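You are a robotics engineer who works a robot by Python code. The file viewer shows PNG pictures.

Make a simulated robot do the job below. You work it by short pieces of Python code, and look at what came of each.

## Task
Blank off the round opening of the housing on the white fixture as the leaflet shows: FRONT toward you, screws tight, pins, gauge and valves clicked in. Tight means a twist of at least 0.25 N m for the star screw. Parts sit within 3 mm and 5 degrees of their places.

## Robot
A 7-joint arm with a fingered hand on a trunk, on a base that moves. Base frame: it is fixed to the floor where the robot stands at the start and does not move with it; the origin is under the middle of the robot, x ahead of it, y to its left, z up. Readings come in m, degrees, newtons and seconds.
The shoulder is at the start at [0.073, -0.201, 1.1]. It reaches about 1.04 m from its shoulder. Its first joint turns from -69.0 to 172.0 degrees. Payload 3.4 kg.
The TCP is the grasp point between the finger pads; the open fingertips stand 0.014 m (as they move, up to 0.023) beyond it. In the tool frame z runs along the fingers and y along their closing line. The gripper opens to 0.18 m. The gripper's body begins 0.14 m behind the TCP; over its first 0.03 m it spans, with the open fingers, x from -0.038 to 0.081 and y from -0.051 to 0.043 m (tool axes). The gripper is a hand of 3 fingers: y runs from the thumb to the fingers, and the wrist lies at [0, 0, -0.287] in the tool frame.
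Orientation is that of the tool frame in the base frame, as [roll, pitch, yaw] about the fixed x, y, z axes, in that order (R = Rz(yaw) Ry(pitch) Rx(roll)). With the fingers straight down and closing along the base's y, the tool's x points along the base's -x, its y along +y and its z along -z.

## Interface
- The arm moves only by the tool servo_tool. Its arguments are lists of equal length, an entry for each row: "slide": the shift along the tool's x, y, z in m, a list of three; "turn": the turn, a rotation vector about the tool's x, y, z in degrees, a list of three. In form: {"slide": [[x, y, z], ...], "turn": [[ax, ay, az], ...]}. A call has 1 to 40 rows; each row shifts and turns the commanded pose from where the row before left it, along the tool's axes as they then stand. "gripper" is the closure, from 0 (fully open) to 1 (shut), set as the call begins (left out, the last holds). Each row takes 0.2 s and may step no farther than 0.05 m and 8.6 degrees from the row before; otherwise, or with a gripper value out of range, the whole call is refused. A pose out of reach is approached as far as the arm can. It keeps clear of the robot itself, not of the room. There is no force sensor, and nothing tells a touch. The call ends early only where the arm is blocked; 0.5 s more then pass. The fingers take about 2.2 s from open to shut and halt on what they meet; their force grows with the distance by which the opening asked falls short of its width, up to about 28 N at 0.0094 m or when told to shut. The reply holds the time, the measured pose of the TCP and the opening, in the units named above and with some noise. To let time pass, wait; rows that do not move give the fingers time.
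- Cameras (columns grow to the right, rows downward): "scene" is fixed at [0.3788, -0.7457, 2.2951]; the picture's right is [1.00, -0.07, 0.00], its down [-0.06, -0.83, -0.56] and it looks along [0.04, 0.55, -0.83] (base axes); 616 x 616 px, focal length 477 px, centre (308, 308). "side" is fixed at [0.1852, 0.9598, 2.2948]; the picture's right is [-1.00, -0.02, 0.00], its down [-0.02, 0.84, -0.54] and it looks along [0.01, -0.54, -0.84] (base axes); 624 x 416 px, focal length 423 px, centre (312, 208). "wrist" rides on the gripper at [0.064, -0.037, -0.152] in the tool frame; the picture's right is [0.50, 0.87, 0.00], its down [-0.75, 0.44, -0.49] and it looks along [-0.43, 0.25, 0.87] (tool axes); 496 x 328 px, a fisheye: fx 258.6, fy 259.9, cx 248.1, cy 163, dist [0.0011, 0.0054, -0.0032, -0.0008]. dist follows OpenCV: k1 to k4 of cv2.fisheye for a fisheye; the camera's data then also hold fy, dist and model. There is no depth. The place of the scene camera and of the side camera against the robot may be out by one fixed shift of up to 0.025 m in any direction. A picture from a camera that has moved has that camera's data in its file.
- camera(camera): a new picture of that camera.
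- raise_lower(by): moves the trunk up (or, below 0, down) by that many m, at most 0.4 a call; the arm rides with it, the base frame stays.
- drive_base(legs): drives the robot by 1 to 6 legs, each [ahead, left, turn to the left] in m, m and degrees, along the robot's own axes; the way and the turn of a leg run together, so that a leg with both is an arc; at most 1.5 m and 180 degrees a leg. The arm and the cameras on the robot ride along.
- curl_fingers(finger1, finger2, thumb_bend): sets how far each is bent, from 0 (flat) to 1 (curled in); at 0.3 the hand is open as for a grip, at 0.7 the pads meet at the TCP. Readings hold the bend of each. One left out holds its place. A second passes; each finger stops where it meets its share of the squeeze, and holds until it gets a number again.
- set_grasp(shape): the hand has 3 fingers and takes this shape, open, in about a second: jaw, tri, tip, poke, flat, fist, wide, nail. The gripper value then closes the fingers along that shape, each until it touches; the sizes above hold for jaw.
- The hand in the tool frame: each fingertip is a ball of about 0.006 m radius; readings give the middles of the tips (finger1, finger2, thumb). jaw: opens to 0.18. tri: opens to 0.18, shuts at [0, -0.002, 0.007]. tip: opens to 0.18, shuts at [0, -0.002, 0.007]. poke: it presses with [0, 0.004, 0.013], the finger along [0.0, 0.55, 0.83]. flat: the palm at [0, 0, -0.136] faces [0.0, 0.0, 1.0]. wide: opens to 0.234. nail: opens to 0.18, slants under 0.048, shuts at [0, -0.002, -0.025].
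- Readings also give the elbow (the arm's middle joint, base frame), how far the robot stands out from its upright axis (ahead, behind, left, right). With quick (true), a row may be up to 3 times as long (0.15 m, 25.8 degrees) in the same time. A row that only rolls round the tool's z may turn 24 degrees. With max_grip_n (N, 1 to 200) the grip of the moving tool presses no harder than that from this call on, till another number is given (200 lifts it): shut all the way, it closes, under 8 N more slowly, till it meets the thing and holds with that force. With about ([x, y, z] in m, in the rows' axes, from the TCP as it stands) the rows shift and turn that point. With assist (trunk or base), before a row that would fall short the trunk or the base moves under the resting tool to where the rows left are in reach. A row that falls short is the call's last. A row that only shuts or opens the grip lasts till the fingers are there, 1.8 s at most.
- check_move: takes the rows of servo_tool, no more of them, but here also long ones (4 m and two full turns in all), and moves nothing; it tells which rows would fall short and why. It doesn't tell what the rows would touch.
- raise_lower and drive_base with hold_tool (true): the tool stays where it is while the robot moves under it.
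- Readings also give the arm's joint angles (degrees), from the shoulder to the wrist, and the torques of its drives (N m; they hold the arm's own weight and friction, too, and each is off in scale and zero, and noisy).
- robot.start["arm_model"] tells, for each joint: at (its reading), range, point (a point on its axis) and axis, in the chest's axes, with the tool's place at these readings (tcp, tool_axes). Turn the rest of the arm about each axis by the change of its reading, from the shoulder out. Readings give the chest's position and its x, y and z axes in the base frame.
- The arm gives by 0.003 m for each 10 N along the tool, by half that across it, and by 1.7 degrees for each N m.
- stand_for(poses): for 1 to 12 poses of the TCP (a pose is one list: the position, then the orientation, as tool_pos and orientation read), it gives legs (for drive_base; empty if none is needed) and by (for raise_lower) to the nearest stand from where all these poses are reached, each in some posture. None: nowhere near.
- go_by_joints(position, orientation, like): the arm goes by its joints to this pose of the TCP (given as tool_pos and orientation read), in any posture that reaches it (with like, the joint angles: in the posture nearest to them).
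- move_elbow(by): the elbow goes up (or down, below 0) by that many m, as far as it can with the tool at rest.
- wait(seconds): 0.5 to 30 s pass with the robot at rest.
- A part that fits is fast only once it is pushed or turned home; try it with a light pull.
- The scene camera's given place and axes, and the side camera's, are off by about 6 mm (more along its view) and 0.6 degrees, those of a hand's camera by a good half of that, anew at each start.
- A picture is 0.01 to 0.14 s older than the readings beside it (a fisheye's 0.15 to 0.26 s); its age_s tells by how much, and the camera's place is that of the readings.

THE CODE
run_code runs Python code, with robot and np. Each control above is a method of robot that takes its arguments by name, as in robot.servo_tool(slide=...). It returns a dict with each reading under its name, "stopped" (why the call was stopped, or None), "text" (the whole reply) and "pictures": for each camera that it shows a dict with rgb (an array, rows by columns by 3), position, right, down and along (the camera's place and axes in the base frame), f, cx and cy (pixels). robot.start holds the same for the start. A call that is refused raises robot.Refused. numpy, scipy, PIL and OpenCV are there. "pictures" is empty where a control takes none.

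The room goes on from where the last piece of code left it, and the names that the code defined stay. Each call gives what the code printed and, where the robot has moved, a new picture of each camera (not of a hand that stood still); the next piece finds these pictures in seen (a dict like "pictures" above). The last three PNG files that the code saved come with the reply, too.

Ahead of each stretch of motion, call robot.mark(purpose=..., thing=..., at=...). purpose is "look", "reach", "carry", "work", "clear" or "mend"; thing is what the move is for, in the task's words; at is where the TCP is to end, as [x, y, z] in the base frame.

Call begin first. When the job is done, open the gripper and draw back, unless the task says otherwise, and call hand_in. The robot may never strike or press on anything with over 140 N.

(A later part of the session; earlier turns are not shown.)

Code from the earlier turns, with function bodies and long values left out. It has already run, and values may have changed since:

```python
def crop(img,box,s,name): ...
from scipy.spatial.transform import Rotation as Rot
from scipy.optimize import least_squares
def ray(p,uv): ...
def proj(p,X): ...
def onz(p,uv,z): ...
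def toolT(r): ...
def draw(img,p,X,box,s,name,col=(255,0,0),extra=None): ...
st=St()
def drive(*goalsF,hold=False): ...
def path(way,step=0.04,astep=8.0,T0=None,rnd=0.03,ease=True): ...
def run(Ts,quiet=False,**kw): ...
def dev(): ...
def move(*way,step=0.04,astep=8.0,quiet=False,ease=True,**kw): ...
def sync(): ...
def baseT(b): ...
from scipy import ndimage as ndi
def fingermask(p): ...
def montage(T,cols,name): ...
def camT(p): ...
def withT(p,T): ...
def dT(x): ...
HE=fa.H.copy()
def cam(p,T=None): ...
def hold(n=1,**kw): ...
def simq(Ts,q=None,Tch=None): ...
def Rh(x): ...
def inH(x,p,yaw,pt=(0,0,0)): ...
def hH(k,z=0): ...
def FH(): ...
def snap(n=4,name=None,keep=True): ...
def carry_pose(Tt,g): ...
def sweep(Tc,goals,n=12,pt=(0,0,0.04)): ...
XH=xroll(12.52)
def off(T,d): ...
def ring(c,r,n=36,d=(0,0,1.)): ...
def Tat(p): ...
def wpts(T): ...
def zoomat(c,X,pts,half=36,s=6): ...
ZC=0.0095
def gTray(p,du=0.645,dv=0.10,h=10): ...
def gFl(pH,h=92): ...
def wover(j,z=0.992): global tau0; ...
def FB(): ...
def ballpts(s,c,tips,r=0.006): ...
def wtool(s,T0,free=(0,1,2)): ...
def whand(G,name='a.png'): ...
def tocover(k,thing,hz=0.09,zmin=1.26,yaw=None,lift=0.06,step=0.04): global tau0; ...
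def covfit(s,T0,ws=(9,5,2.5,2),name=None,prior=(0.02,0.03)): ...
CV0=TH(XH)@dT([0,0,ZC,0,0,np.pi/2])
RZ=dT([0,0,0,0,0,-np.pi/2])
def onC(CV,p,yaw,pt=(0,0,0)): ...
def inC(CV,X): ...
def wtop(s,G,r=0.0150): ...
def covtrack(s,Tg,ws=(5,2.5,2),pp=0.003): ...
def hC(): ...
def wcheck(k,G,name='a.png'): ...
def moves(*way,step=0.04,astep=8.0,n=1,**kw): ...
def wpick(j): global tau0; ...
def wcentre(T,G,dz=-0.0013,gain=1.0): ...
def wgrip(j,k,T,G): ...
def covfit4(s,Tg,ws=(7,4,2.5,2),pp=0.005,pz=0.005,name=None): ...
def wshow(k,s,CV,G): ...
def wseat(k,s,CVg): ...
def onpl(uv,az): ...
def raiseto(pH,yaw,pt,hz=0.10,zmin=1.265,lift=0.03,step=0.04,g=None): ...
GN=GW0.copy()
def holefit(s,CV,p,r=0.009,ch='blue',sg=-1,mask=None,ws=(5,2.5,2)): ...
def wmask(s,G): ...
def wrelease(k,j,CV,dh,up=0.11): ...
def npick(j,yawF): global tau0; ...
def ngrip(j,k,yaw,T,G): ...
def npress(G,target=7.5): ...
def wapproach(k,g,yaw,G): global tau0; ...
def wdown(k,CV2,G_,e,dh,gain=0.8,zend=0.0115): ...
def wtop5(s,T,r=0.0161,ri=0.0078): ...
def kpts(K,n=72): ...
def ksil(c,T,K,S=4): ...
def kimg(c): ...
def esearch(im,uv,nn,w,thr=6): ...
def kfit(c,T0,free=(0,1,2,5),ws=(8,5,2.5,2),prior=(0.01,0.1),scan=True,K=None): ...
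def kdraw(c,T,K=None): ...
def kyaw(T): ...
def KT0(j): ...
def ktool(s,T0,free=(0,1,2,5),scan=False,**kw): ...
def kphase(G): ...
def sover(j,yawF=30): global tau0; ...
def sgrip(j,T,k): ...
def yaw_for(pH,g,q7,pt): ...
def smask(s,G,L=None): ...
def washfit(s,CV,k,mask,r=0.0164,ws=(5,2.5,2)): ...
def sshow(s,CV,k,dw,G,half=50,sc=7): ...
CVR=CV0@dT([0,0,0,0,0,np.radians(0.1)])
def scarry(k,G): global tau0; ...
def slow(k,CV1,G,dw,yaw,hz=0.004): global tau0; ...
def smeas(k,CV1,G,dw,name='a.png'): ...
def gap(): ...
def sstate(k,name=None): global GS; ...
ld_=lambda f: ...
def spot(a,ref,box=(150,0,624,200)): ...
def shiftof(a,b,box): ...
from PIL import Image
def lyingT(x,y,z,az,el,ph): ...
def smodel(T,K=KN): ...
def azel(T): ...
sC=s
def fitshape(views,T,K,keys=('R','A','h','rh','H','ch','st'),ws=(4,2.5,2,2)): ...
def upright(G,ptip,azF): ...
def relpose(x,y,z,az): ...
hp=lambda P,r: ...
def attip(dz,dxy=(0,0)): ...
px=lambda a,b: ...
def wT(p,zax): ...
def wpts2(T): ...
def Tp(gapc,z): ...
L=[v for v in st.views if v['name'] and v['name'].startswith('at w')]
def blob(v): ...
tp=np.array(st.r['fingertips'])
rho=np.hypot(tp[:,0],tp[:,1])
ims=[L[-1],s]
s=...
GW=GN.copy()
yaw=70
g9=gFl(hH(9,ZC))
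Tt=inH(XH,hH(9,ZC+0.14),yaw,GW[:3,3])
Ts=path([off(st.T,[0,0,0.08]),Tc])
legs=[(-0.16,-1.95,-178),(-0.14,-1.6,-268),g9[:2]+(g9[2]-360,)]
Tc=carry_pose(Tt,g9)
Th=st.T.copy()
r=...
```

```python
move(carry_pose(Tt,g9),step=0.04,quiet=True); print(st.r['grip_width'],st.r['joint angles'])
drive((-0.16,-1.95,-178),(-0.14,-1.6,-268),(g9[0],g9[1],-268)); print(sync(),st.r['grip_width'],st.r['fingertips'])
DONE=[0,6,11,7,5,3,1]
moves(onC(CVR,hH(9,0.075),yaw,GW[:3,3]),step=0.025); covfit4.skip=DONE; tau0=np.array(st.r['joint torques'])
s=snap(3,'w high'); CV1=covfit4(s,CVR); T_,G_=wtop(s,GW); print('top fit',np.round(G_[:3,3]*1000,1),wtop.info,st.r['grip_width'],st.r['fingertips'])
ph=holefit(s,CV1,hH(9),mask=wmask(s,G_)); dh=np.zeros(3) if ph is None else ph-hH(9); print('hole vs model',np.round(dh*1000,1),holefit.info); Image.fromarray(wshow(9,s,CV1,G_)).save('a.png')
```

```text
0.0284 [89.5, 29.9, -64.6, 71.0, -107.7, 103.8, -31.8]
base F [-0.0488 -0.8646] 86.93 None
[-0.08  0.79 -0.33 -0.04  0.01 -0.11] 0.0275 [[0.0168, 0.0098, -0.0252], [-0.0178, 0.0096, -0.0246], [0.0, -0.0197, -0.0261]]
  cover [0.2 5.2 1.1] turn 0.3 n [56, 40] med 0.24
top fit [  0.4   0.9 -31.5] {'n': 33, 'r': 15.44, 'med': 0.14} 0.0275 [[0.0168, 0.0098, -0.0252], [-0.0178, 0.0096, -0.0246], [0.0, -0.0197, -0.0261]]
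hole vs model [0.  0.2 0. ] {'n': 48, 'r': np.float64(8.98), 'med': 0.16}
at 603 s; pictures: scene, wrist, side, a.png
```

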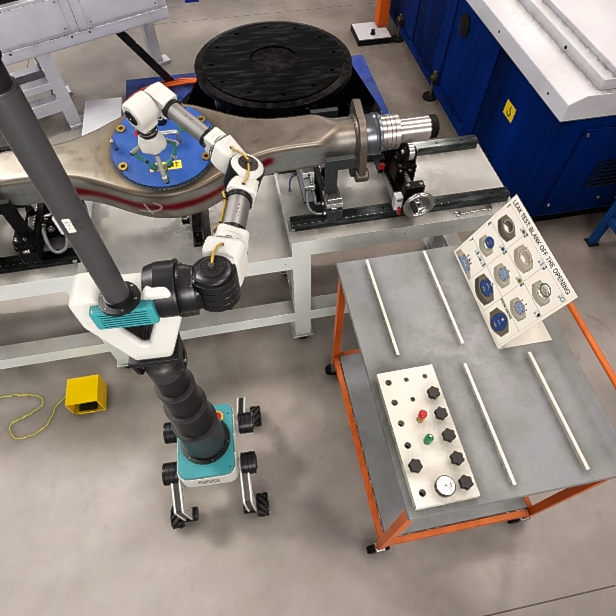

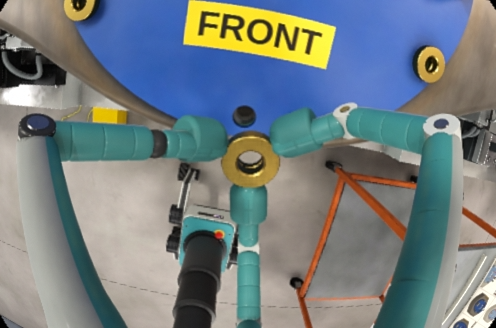

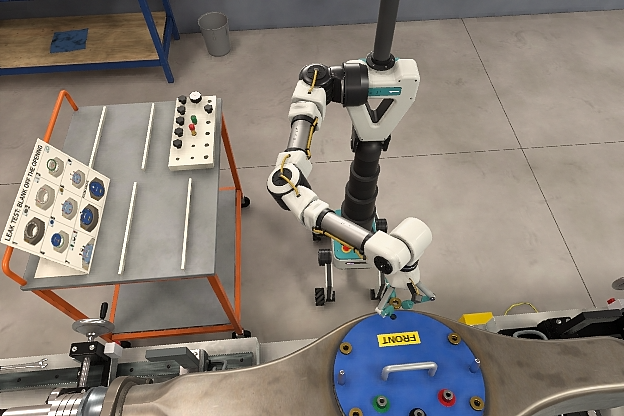

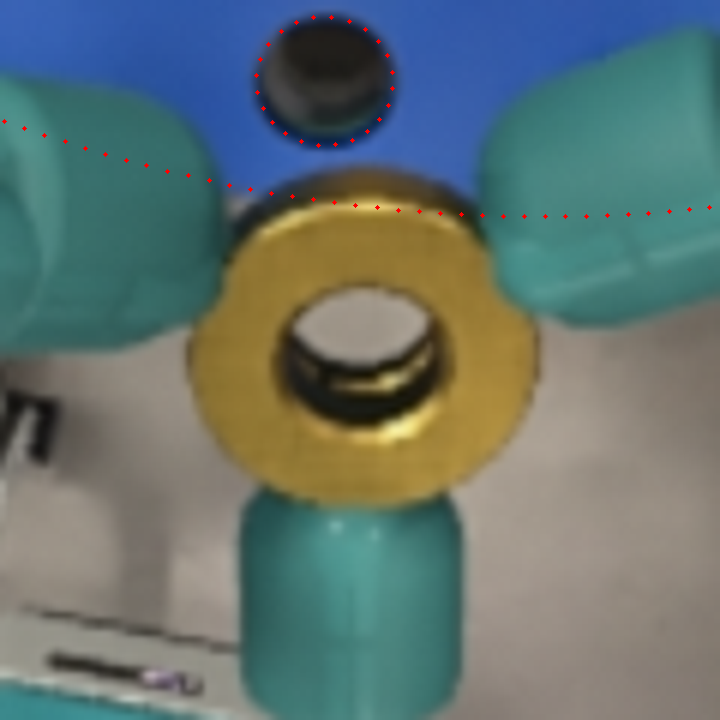

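```python
s=snap(3,'w high'); CV1=covfit4(s,CV1); CVm=CV1.copy(); CVm[:3,3]=0.85*CV1[:3,3]+0.15*CVR[:3,3]
moves(onC(CVm,hH(9,0.035)+dh,yaw,G_[:3,3]),onC(CVm,hH(9,0.0205)+dh,yaw,G_[:3,3]),step=0.018); print('F',FH().round(1),st.r['grip_width'],st.r['fingertips']); covfit4.skip=DONE+[9]; tau0=np.array(st.r['joint torques'])
s=snap(3,'w low'); CV2=covfit4(s,CV1,pp=0.003,pz=0.001); T_,G_=wtop(s,G_); e=inC(CV2,T_[:3,3])-hH(9)-dh; print('washer - hole',np.round(e*1000,1),np.round(G_[:3,3]*1000,1),wtop.info)
Image.fromarray(wshow(9,s,CV2,G_)).save('a.png')
```

```text
cover [0.2 5.2 1.2] turn 0.31 n [56, 40] med 0.22
F [-0.1 -0.4  0.1] 0.0274 [[0.0176, 0.0089, -0.026], [-0.0161, 0.0101, -0.0254], [0.0, -0.0197, -0.0261]]
  cover [-1.7  0.2 -0.1] turn 0.31 n [48] med 0.06
washer - hole [-4.3  3.2 21.6] [  1.5   0.4 -31.5] {'n': 31, 'r': 16.14, 'med': 0.1}
at 604 s; pictures: scene, wrist, side, a.png
```

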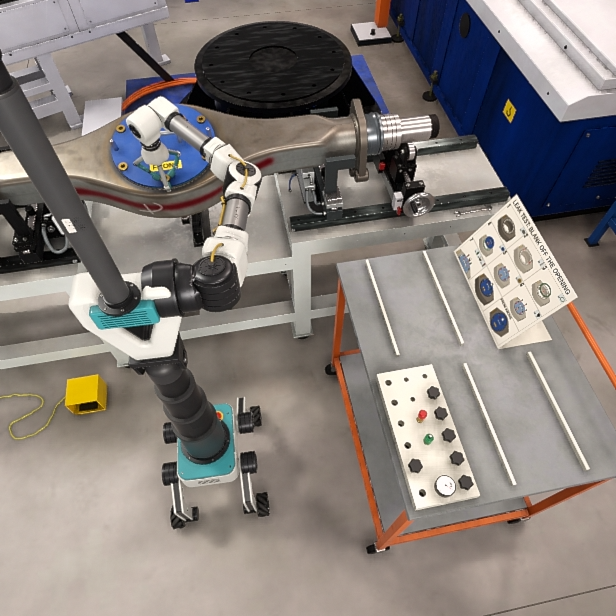

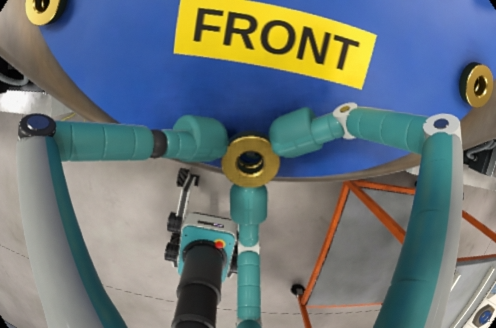

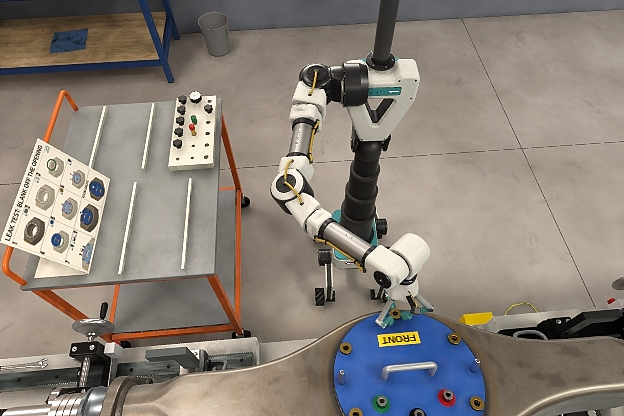

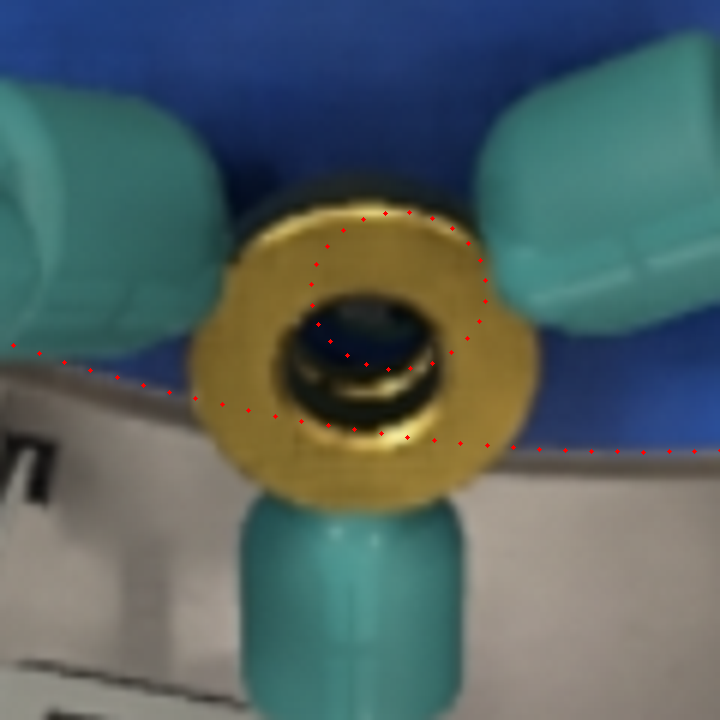

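```python
print(dev())
def wring(CV,k_,r=0.0155): return ring(hH(k_,0.008),r,24)@(CV@RZ)[:3,:3].T+CV[:3,3]
c=cam(s); ims=[]
for k_ in (7,11):
    X=(CV2@RZ@np.r_[hH(k_,0.008),1])[:3]; ims.append(zoomat(c,X,wring(CV2,k_),30,9))
sh=[v for v in st.views if v['name']=='w high'][-1]
for k_ in (7,11):
    X=(CV1@RZ@np.r_[hH(k_,0.008),1])[:3]; ims.append(zoomat(cam(sh),X,wring(CV1,k_),30,9))
montage(ims,2,'a.png'); print(np.round((sh['Tm'][:3,3]-sh['Tc'][:3,3])*1000,1),np.round((s['Tm'][:3,3]-s['Tc'][:3,3])*1000,1),sh['rd']['robot x, y, heading'],s['rd']['robot x, y, heading'],sh['rd']['chest position'],s['rd']['chest position'])
```

```text
[ 0.14  0.29  0.56 -0.26  0.02  0.17]
[ 2.1 -0.6  0.6] [0.1 0.3 0.6] [-0.0129, -0.1286, 93.6] [-0.0128, -0.1286, 93.6] [-0.0067, -0.1227, 1.3888] [-0.0066, -0.1227, 1.3889]
at 604 s; pictures: a.png
```

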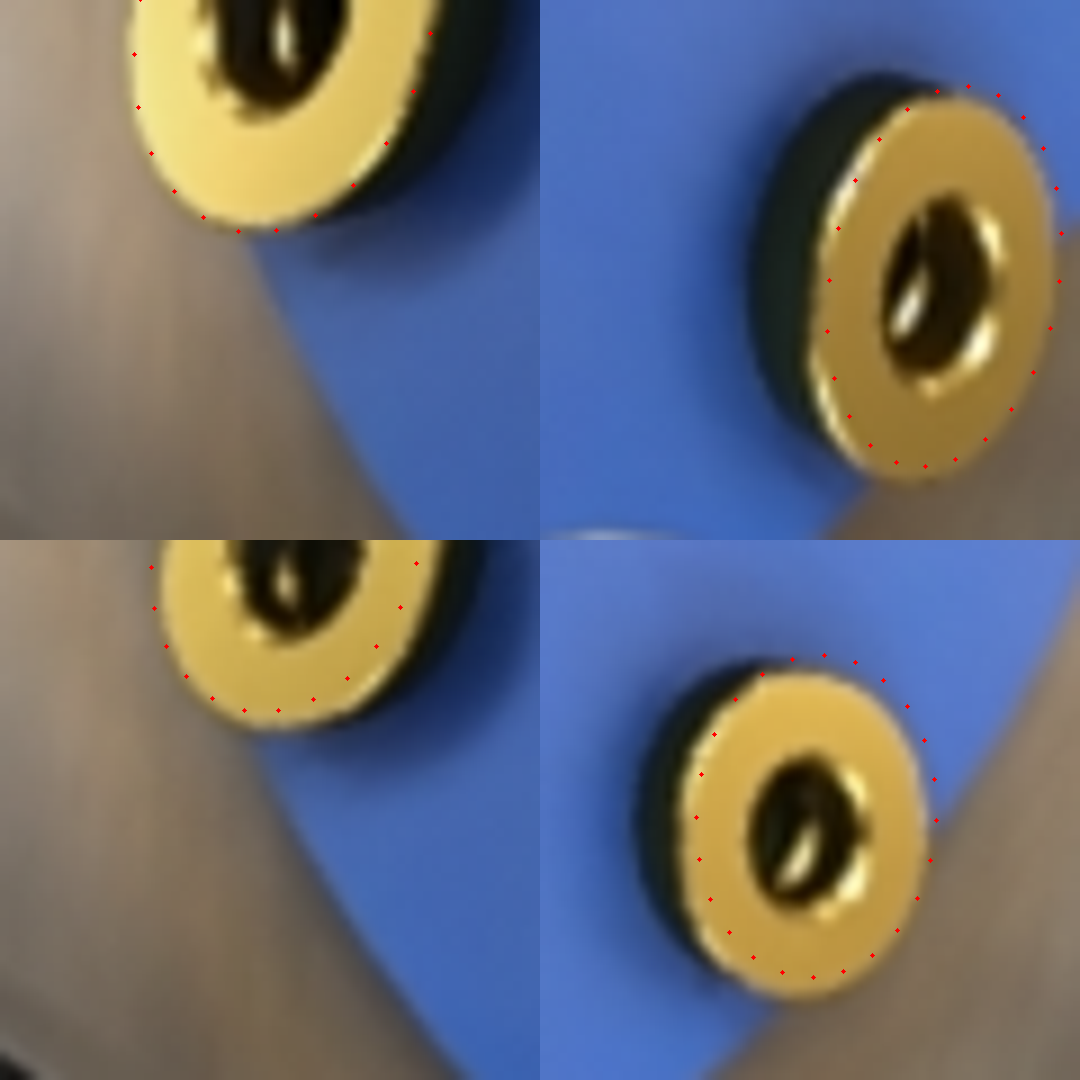

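```python
R_=Rh(XH); T0=st.T.copy(); d=-np.r_[e[:2],0]*0.95
run([off(T0,R_@(d*0.7+[0,0,-0.002])),off(T0,R_@(d+[0,0,-0.004])),off(T0,R_@(d+[0,0,-0.004])),off(T0,R_@(d+[0,0,-0.004]))],quiet=True); print(dev(),FH().round(1),st.r['fingertips'])
s=snap(3,'w low'); CV2=covfit4(s,CV2,pp=0.003,pz=0.001); T_,G_=wtop(s,G_); e=inC(CV2,T_[:3,3])-hH(9)-dh; print('washer - hole',np.round(e*1000,1),np.round(G_[:3,3]*1000,1),wtop.info)
nomask=np.zeros(s['rgb'].shape[:2],bool)
for k_ in (7,11): print(k_,washfit(s,CV2,k_,nomask,r=0.016),washfit.info)
Image.fromarray(wshow(9,s,CV2,G_)).save('a.png')
```

```text
[-1.07  0.71 -0.08 -0.26  0.02  0.17] [ 0.1  0.1 -0.2] [[0.0176, 0.0089, -0.026], [-0.0161, 0.0101, -0.0254], [0.0, -0.0197, -0.0261]]
  cover [-2.6 -0.4  0. ] turn 0.31 n [48] med 0.07
washer - hole [-0.9  1.2 17.5] [  1.5   0.2 -31.5] {'n': 30, 'r': 16.14, 'med': 0.15}
7 [0.0011 0.0003 0.    ] {'n': 26, 'r': 15.98, 'med': 0.21}
11 [-0.0017 -0.0015  0.    ] {'n': 76, 'r': 16.55, 'med': 0.3}
at 605 s; pictures: scene, wrist, side, a.png
```

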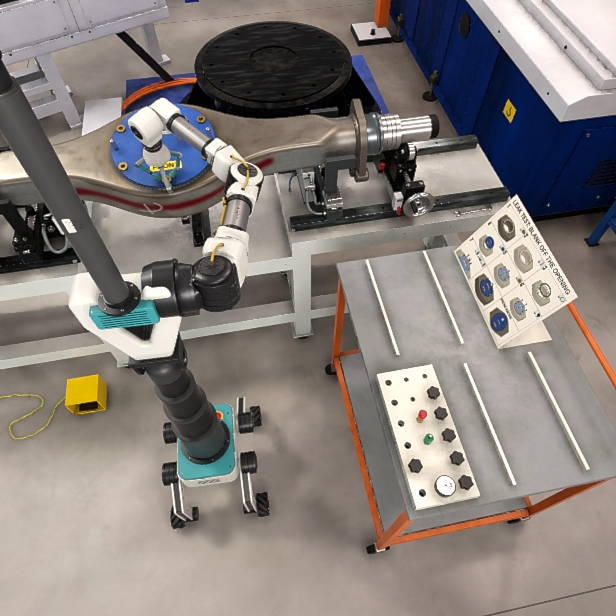

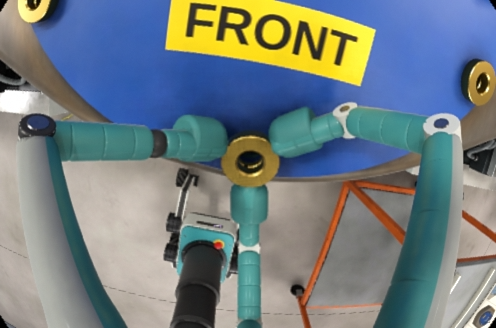

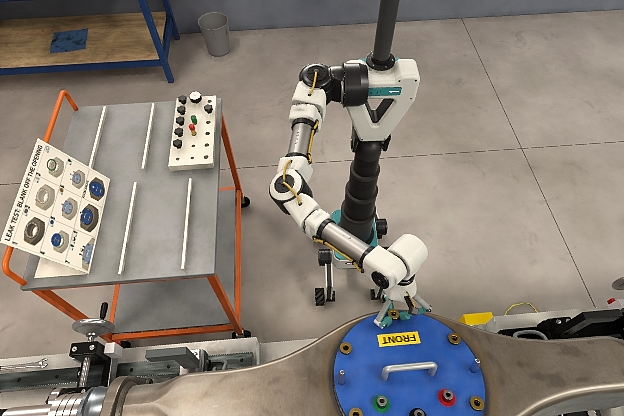

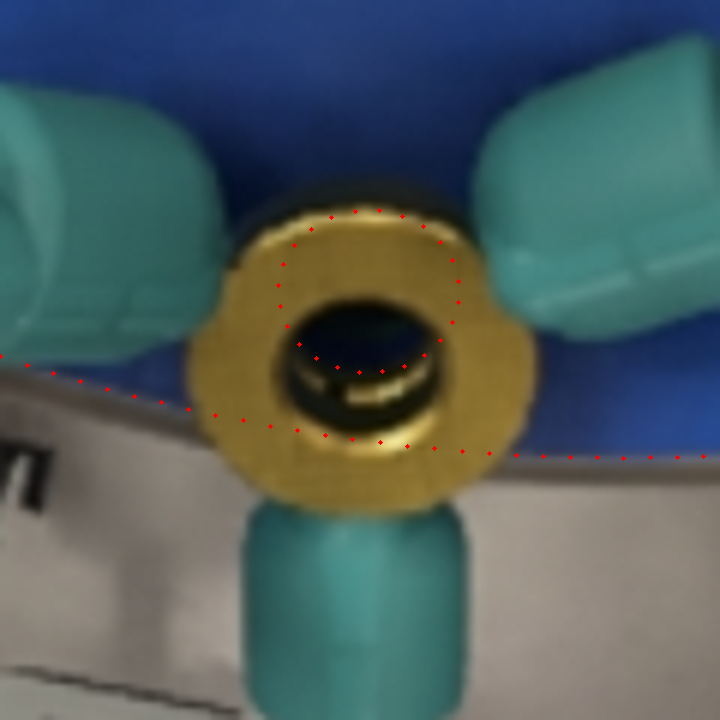

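```python
CV3,G3w,e3,dh=wdown(9,CV2,G_,e,dh,gain=0.9,zend=0.0118)
```

```text
cover [-1.4  0.  -1.7] turn 0.31 n [47] med 0.08
washer vs seat [ 0.9 -3.4  0. ] seat in tool [ -0.4   1.6 -26. ] {'n': 26, 'r': 17.18, 'med': 0.11} F [0.  1.9 6.4] 0.0271 [[0.0166, 0.0089, -0.026], [-0.0169, 0.0091, -0.0268], [-0.0004, -0.018, -0.0262]] [ 0.02 -1.05  1.98]
at 607 s; pictures: scene, wrist, side, a.png
```

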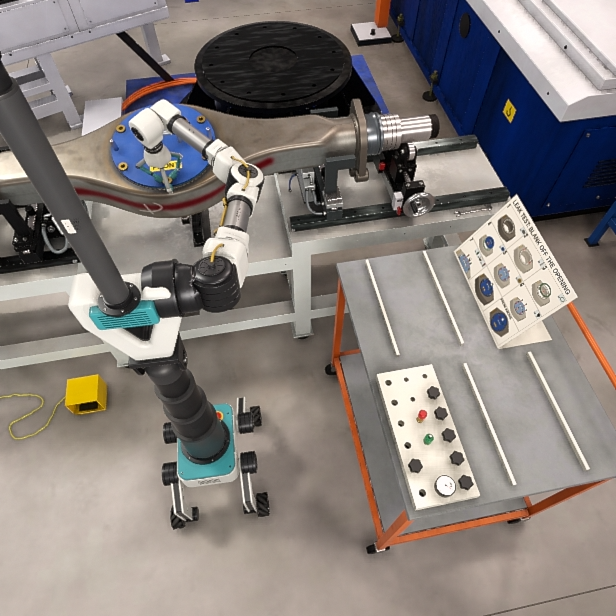

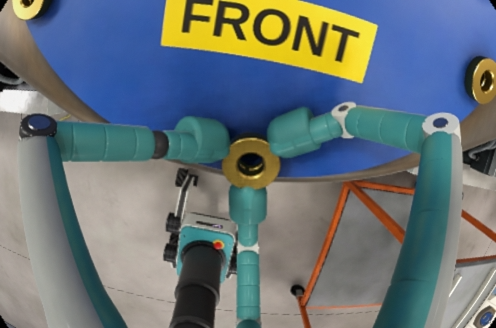

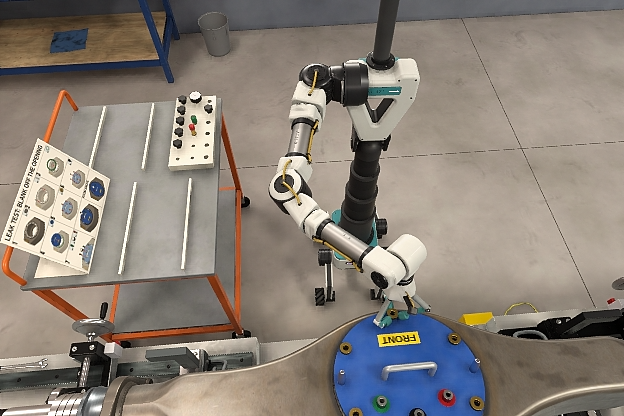

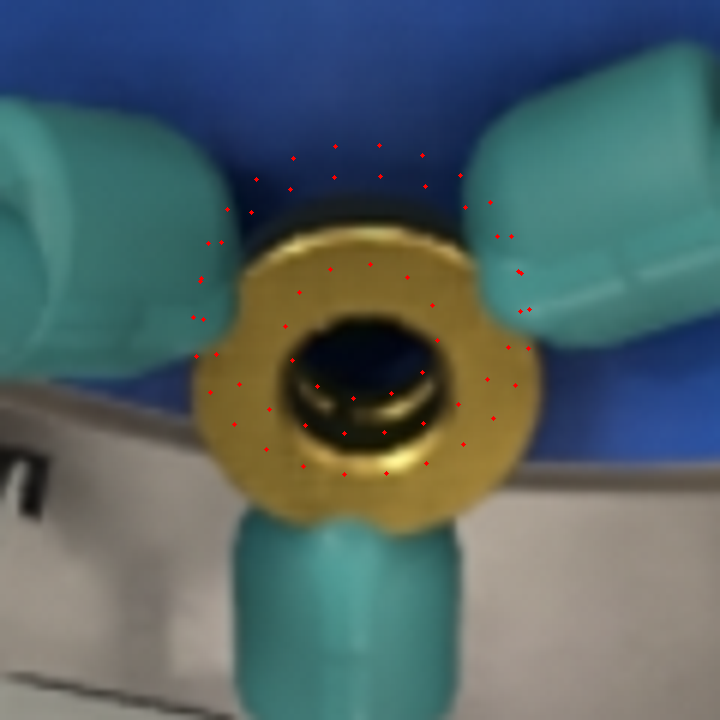

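```python
def labelref(sh,CV):
    c_=cam(sh); q=withT(c_,np.linalg.inv(CV@RZ)@camT(c_)); I=c_['rgb'].astype(np.float32); yel=(I[...,0]>170)&(I[...,1]>150)&(I[...,2]<110); lab,n=ndi.label(yel); m=lab==np.argmax(ndi.sum(yel,lab,range(n+1)))
    vv,uu=np.nonzero(m); P=onz(q,np.c_[uu,vv],0.0); lo,hi=P.min(0)[:2]-0.004,P.max(0)[:2]+0.004; print('label box',lo,hi)
    X,Y=np.meshgrid(np.arange(lo[0],hi[0],0.0008),np.arange(lo[1],hi[1],0.0008)); P=np.c_[X.ravel(),Y.ravel(),0*X.ravel()]; uv=proj(q,P); ok=(uv[:,1]>2)
    return P[ok],ndi.map_coordinates(ndi.gaussian_filter(I[...,0],0.7),[uv[ok,1],uv[ok,0]],order=1)
def labelfit(s,CV,ref,free=(0,1,2,5)):
    c_=cam(s); P,V=ref; I=c_['rgb'].astype(np.float32)[...,0].copy(); fm=fingermask(c_); free=list(free); T=CV.copy()
    for sg in (2.5,1.0):
        J=ndi.gaussian_filter(I,sg); M=T@RZ; uv=proj(c_,P@M[:3,:3].T+M[:3,3]); ok=(uv[:,1]>5)&(uv[:,0]>5)&(uv[:,0]<490)&(uv[:,1]<322); ok[ok]&=~fm[uv[ok,1].astype(int),uv[ok,0].astype(int)]
        def f(x):
            y=np.zeros(6); y[free]=x; M=T@dT(y)@RZ; uv=proj(c_,P[ok]@M[:3,:3].T+M[:3,3]); W=ndi.map_coordinates(J,[uv[:,1],uv[:,0]],order=1,mode='nearest'); A=np.c_[V[ok],np.ones(ok.sum())]
            return (W-A@np.linalg.lstsq(A,W,rcond=None)[0])/W.std()
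        r=least_squares(f,np.zeros(len(free)),x_scale=np.array([1e-3]*3+[.01]*3)[free],diff_step=None,jac='3-point'); y=np.zeros(6); y[free]=r.x; T=T@dT(y)
    d=np.linalg.inv(CV0)@T; print('  label: cover',np.round(d[:3,3]*1000,1),'turn',round(float(np.degrees(np.arctan2(d[1,0],d[0,0]))),2),'n',ok.sum(),'rms',round(float(r.fun.std()),2)); return T
LREF=labelref(sh,CV1)
for v in st.views[-3:]:
    CVl=labelfit(v,CV2,LREF); 
    zt=inC(CVl,(v['T']@np.r_[GW[:3,3],1])[:3])[2]
    hz=0.013 if v['name']=='w down' else zt
    T_,G_=wtop(v,np.linalg.inv(v['T'])@CVl@RZ@Tat(hH(9,hz))); print(v['name'],'tool-based top',round(zt*1000,1),'washer-hole',np.round((inC(CVl,T_[:3,3])-hH(9)-dh)*1000,1),wtop.info,np.round(G_[:3,3]*1000,1))
```

```text
label box [-0.0574 -0.1219] [ 0.0579 -0.0802]
  label: cover [-0.3  0.9  0.7] turn 0.08 n 6897 rms 0.09
w low tool-based top 20.8 washer-hole [-2.4  0.6 20.8] {'n': 32, 'r': 15.6, 'med': 0.33} [  0.5   1.2 -31.5]
  label: cover [-1.1  0.4  0.9] turn 0.07 n 6515 rms 0.08
w low tool-based top 16.5 washer-hole [ 0.6 -0.3 16.5] {'n': 29, 'r': 16.16, 'med': 0.15} [  1.5   0.2 -31.5]
  label: cover [ 0.   1.  -0.7] turn 0.08 n 6114 rms 0.08
w down tool-based top 12.5 washer-hole [ 1.8 -1.9 13. ] {'n': 25, 'r': 16.51, 'med': 0.17} [  2.2  -0.2 -32. ]
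at 607 s; pictures: none, as the robot has not moved
```

```python
def wm(hz=None,name='a.png'):
    global CVl,G_
    s=snap(3,'w m'); CVl=labelfit(s,CVl,LREF); zt=inC(CVl,(s['T']@np.r_[G_[:3,3],1])[:3])[2]; hz=zt if hz is None else hz
    T_,Gx=wtop(s,np.linalg.inv(s['T'])@CVl@RZ@Tat(hH(9,hz))); e=inC(CVl,T_[:3,3])-hH(9)-dh
    print('top by tool',round(zt*1000,1),'washer-hole',np.round(e*1000,1),wtop.info,np.round(Gx[:3,3]*1000,1),'F',FH().round(1),st.r['fingertips'],dev()[:3])
    Image.fromarray(zoomat(cam(s),T_[:3,3],wpts(CVl@RZ@Tat(hH(9,0.008)+dh)),60,6)).save(name); return e
G_[2,3]=-0.0325
T0=st.T.copy(); d=np.array([-0.0017,0.0018,0])
run([off(T0,R_@np.array([0,0,0.003])),off(T0,R_@(d*0.6+[0,0,0.004])),off(T0,R_@(d+[0,0,0.004])),off(T0,R_@(d+[0,0,0.004]))],quiet=True)
e=wm()
```

```text
label: cover [-0.1  1.4  2.5] turn 0.03 n 6425 rms 0.08
top by tool 14.4 washer-hole [ 1.  -1.2 14.4] {'n': 24, 'r': 16.19, 'med': 0.16} [  1.1   0.7 -32.5] F [-0.1  0.2 -1.8] [[0.0163, 0.0084, -0.0255], [-0.0161, 0.0086, -0.0258], [0.0002, -0.017, -0.0266]] [ 0.21 -0.43 -1.11]
at 611 s; pictures: scene, wrist, side, a.png
```

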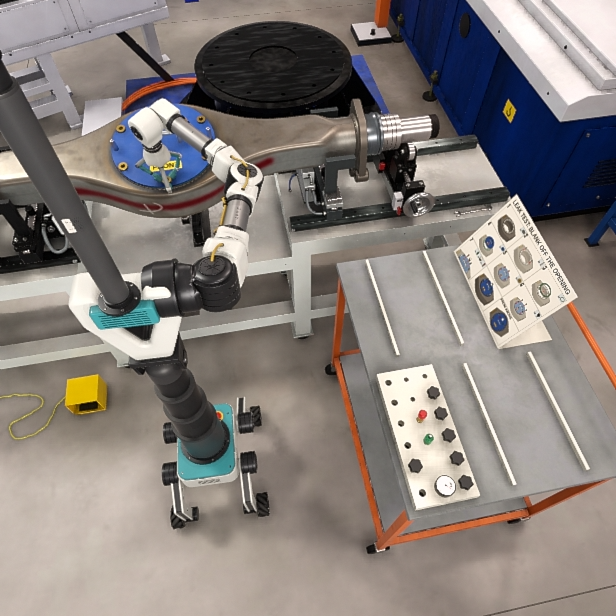

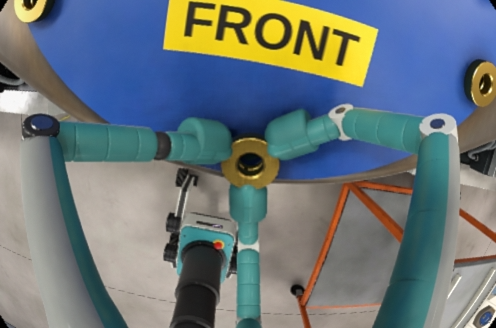

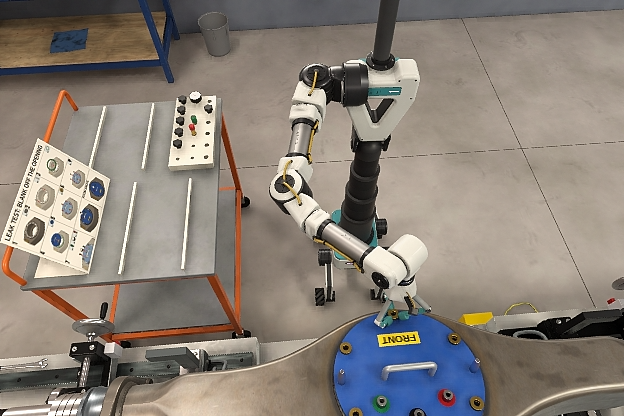

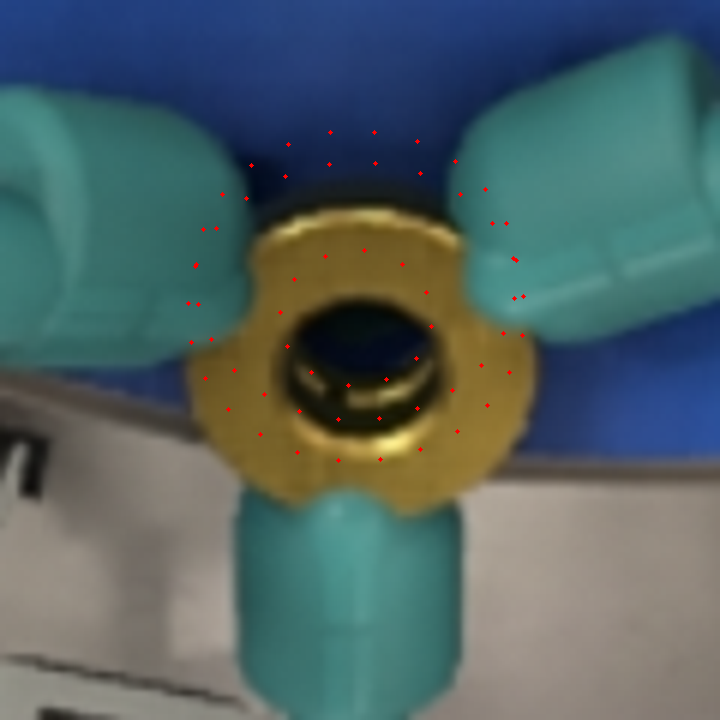

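```python
T0=st.T.copy(); d=np.array([-0.0012,0.0015,0])
run([off(T0,R_@(d)),off(T0,R_@(d+[0,0,-0.001])),off(T0,R_@(d+[0,0,-0.002])),off(T0,R_@(d+[0,0,-0.002]))],quiet=True)
e=wm(); print(blob(st.p))
```

```text
label: cover [-0.8  1.6  0.9] turn 0.08 n 6724 rms 0.07
top by tool 13.9 washer-hole [-0.   0.8 13.9] {'n': 24, 'r': 16.3, 'med': 0.16} [  1.    0.7 -32.5] F [0.4 0.2 0.9] [[0.0163, 0.0084, -0.0255], [-0.0161, 0.0086, -0.0258], [0.0002, -0.017, -0.0266]] [-0.48  0.82 -0.29]
[array([249.55, 163.95,  22.77,  26.7 ]), array([249.95, 163.94,  51.09,  55.41])]
at 612 s; pictures: scene, wrist, side, a.png
```

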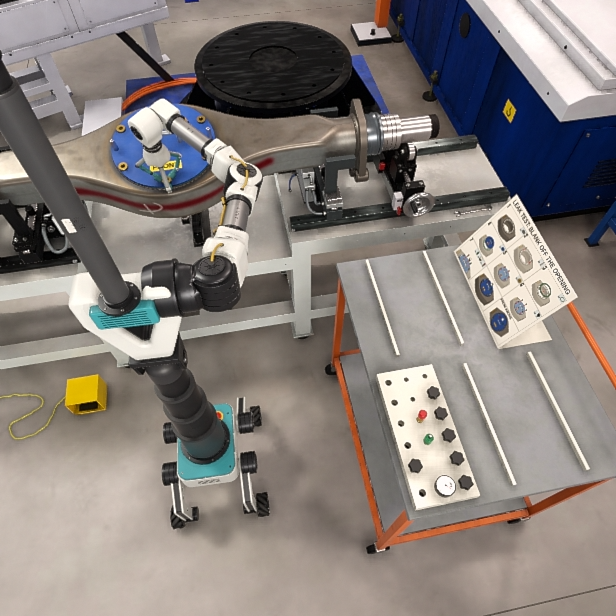

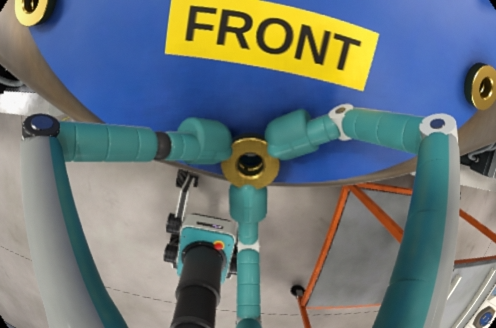

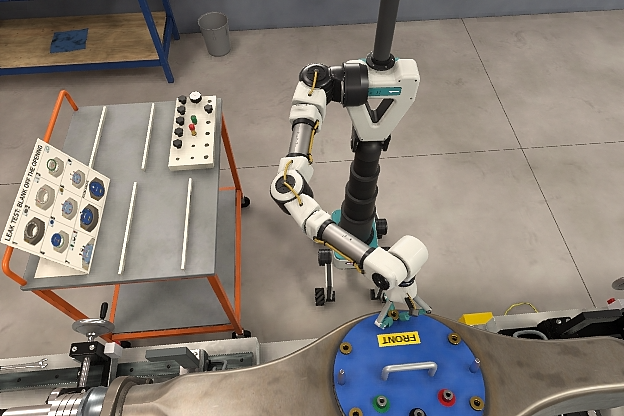

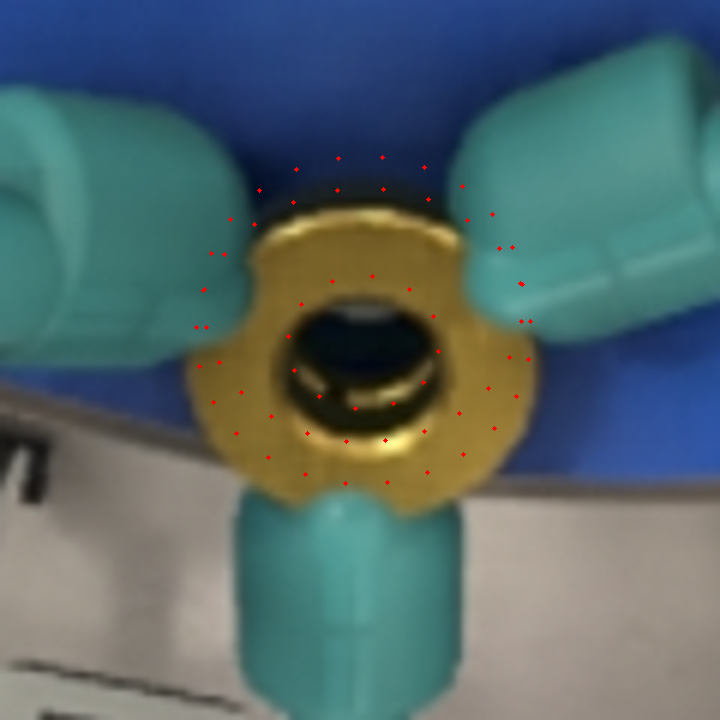

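```python
T0=st.T.copy(); d=np.array([0.0,-0.0004,0])
run([off(T0,R_@(d+[0,0,-z])) for z in (0.001,0.002,0.003,0.003)],quiet=True)
e=wm(); print(blob(st.p))
```

```text
label: cover [-0.7  0.6  1.6] turn 0.06 n 6655 rms 0.09
top by tool 10.2 washer-hole [-0.5  0.6 10.2] {'n': 26, 'r': 16.24, 'med': 0.18} [  1.4   1.1 -32.5] F [-0.4  0.8 -0.2] [[0.0172, 0.0085, -0.0244], [-0.0163, 0.0091, -0.0249], [0.0005, -0.0165, -0.028]] [-1.15 -0.24 -0.77]
[array([250.28, 163.89,  22.67,  26.84]), array([251.36, 163.34,  50.39,  55.47])]
at 614 s; pictures: scene, wrist, side, a.png
```

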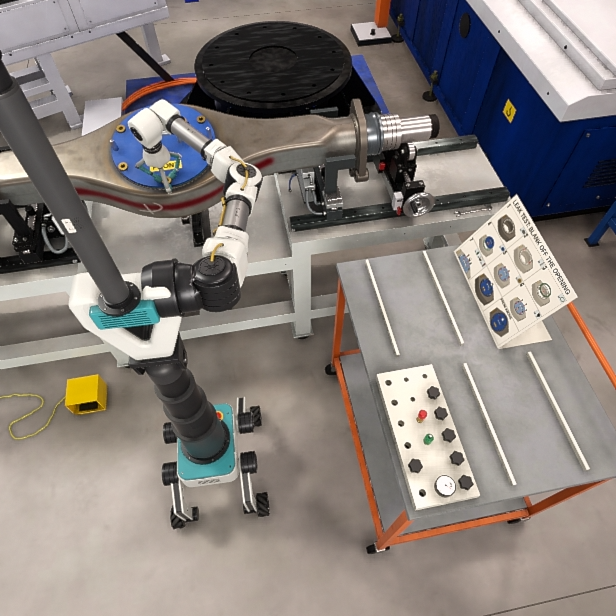

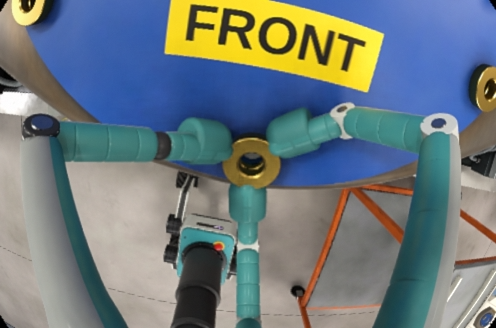

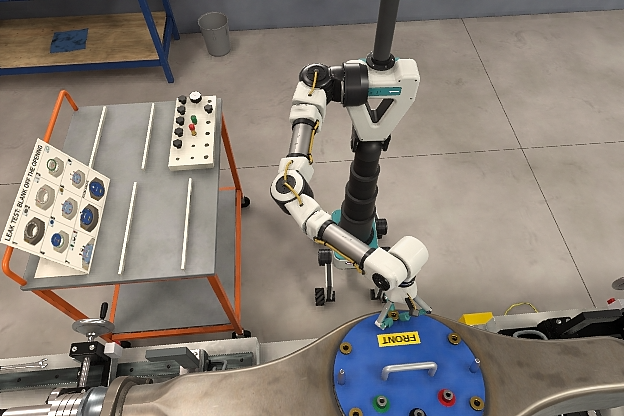

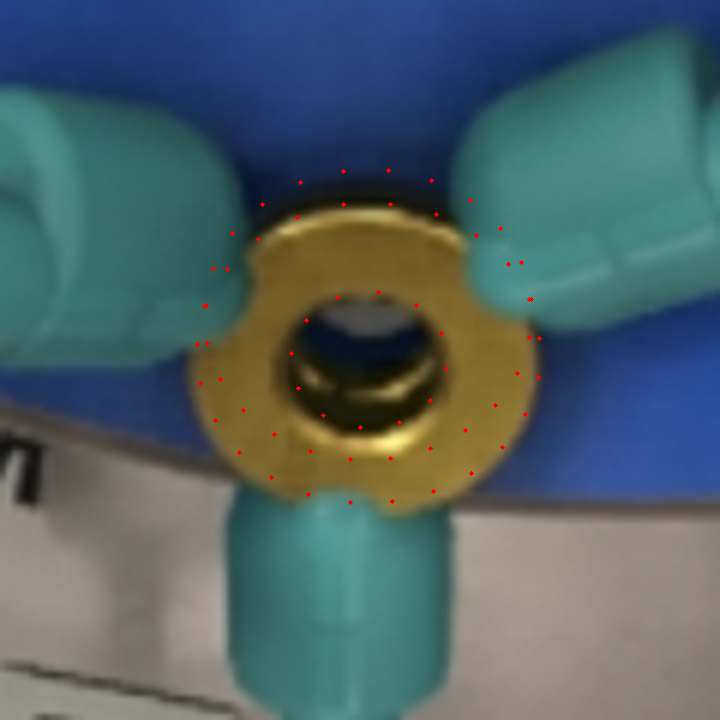

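```python
T0=st.T.copy()
run([off(T0,R_@np.array([0.0002,0,-z])) for z in (0.001,0.002,0.002)],quiet=True); print(FH().round(1),st.r['fingertips'])
robot.mark(purpose='clear',thing='front washer',at=(st.T[:3,3]+R_[:,2]*0.11).round(3).tolist())
T0=st.T.copy(); z0=max(FH()[2],0)*0.0006
run([off(T0,R_[:,2]*z0*0.7),off(T0,R_[:,2]*z0),off(T0,R_[:,2]*z0),off(T0,R_[:,2]*z0)],gripper=0.765,quiet=True)
e=wm(0.008); print(blob(st.p))
```

```text
[0.2 1.1 2.8] [[0.0152, 0.0078, -0.0249], [-0.0155, 0.0085, -0.0245], [-0.0009, -0.0158, -0.0262]]
  label: cover [-0.9  1.9  0.8] turn 0.1 n 6657 rms 0.1
top by tool 10.7 washer-hole [ 0.6 -0.4  8. ] {'n': 54, 'r': 16.37, 'med': 0.29} [  0.1   1.1 -29.8] F [-0.2  0.4 -0.2] [[0.0241, 0.0129, -0.025], [-0.0241, 0.0143, -0.0259], [0.0004, -0.0265, -0.0253]] [0.46 0.37 0.75]
[array([249.42, 162.49,  23.24,  27.61]), array([249.81, 162.37,  51.39,  57.15])]
at 616 s; pictures: scene, wrist, side, a.png
```

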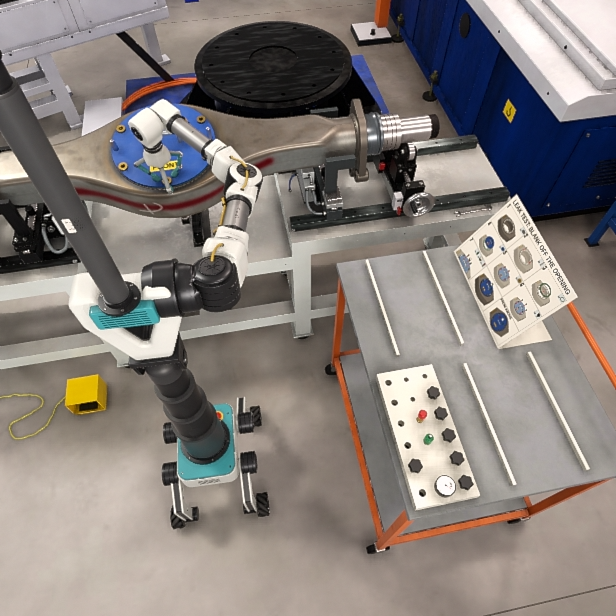

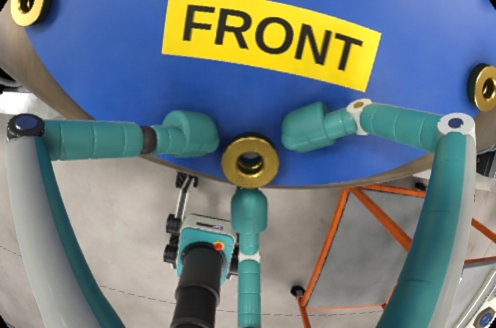

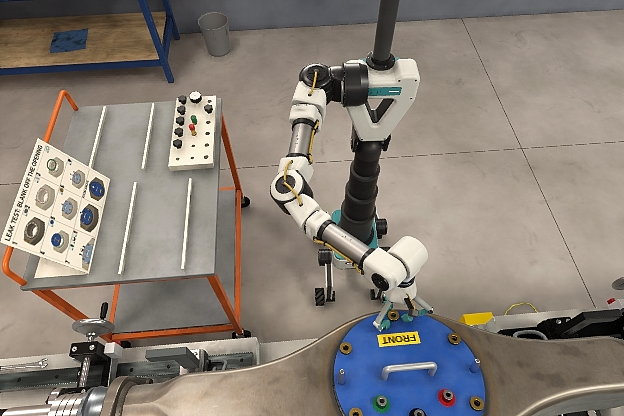

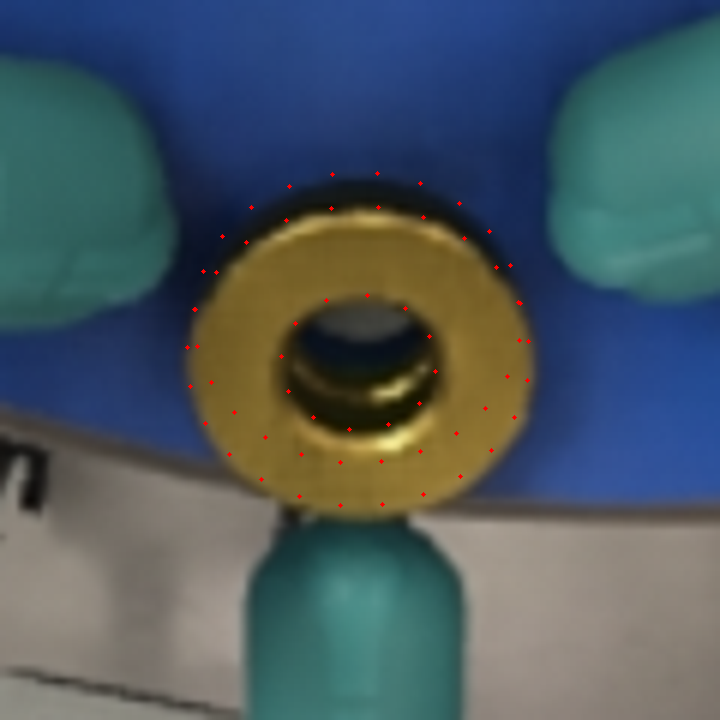

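```python
DONE=[0,6,11,9,7,5,3,1]
print([v['name'] for v in st.views[-45:]])
v=[v for v in st.views if v['name']=='released'][-1]; v2=sC
def onplane(v,uv,az,offs=0.0):
    q=withT(v,HE); d=ray(q,uv); a=np.radians(az); n=np.array([-np.sin(a),np.cos(a),0]); t=(offs-q['position']@n)/(d@n); P=q['position']+d*t[:,None]; return np.c_[P@[np.cos(a),np.sin(a),0],P[:,2]]
def fingerline(az,pts): a=np.radians(az); return np.array([[r*np.cos(a),r*np.sin(a),z] for r,z in pts])
ims=[]
for w in (v,v2):
    q=withT(w,HE); G_=np.array([(r,z) for r in np.arange(0.01,0.09,0.01) for z in np.arange(-0.07,0.011,0.01)])
    ims.append(draw(w['rgb'],q,fingerline(30,G_),(250,60,450,220),8,None)); print(w['rd']['fingertips'])
montage(ims,1,'a.png')
```

```text
['at w6', 'at w6', 'grip w', 'w lifted', 'w high', 'w low', 'w down', 'w6 released', 'washers from above', 'over s1', 'at s1', 'grip s1', 's lifted', 's high', 's low', 's low', 's state', None, 'floor hi', 'floor mid', 'floor low', 'floor grip', 'floor lifted', 'screw over w5', 'screw at w5', 'screw in w5', 'released', 'washer hi', 'washer mid', 'washer pushed', 'washer flat', 'washer over', 'washer at', 'washer at2', 'grip w floor', 'w lifted floor', 'w high', 'w high', 'w low', 'w low', 'w down', 'w m', 'w m', 'w m', 'w m']
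[[0.0308, 0.0175, 0.0064], [-0.0316, 0.0192, 0.0077], [0.0005, -0.0356, 0.0071]]
[[0.0142, 0.0081, 0.0063], [-0.0151, 0.0093, 0.006], [-0.0007, -0.0177, 0.0057]]
at 616 s; pictures: none, as the robot has not moved
```

View a.png

```text
The path a.png is not an absolute path, it should start with `/`. Maybe you meant /a.png?
```

```python
montage(ims,1,'b.png')
```

```text
at 616 s; pictures: none, as the robot has not moved
```

```python
Image.fromarray(ims[0]).save('a.png'); Image.fromarray(ims[1]).save('b.png')
```

```text
at 616 s; pictures: a.png, b.png
```

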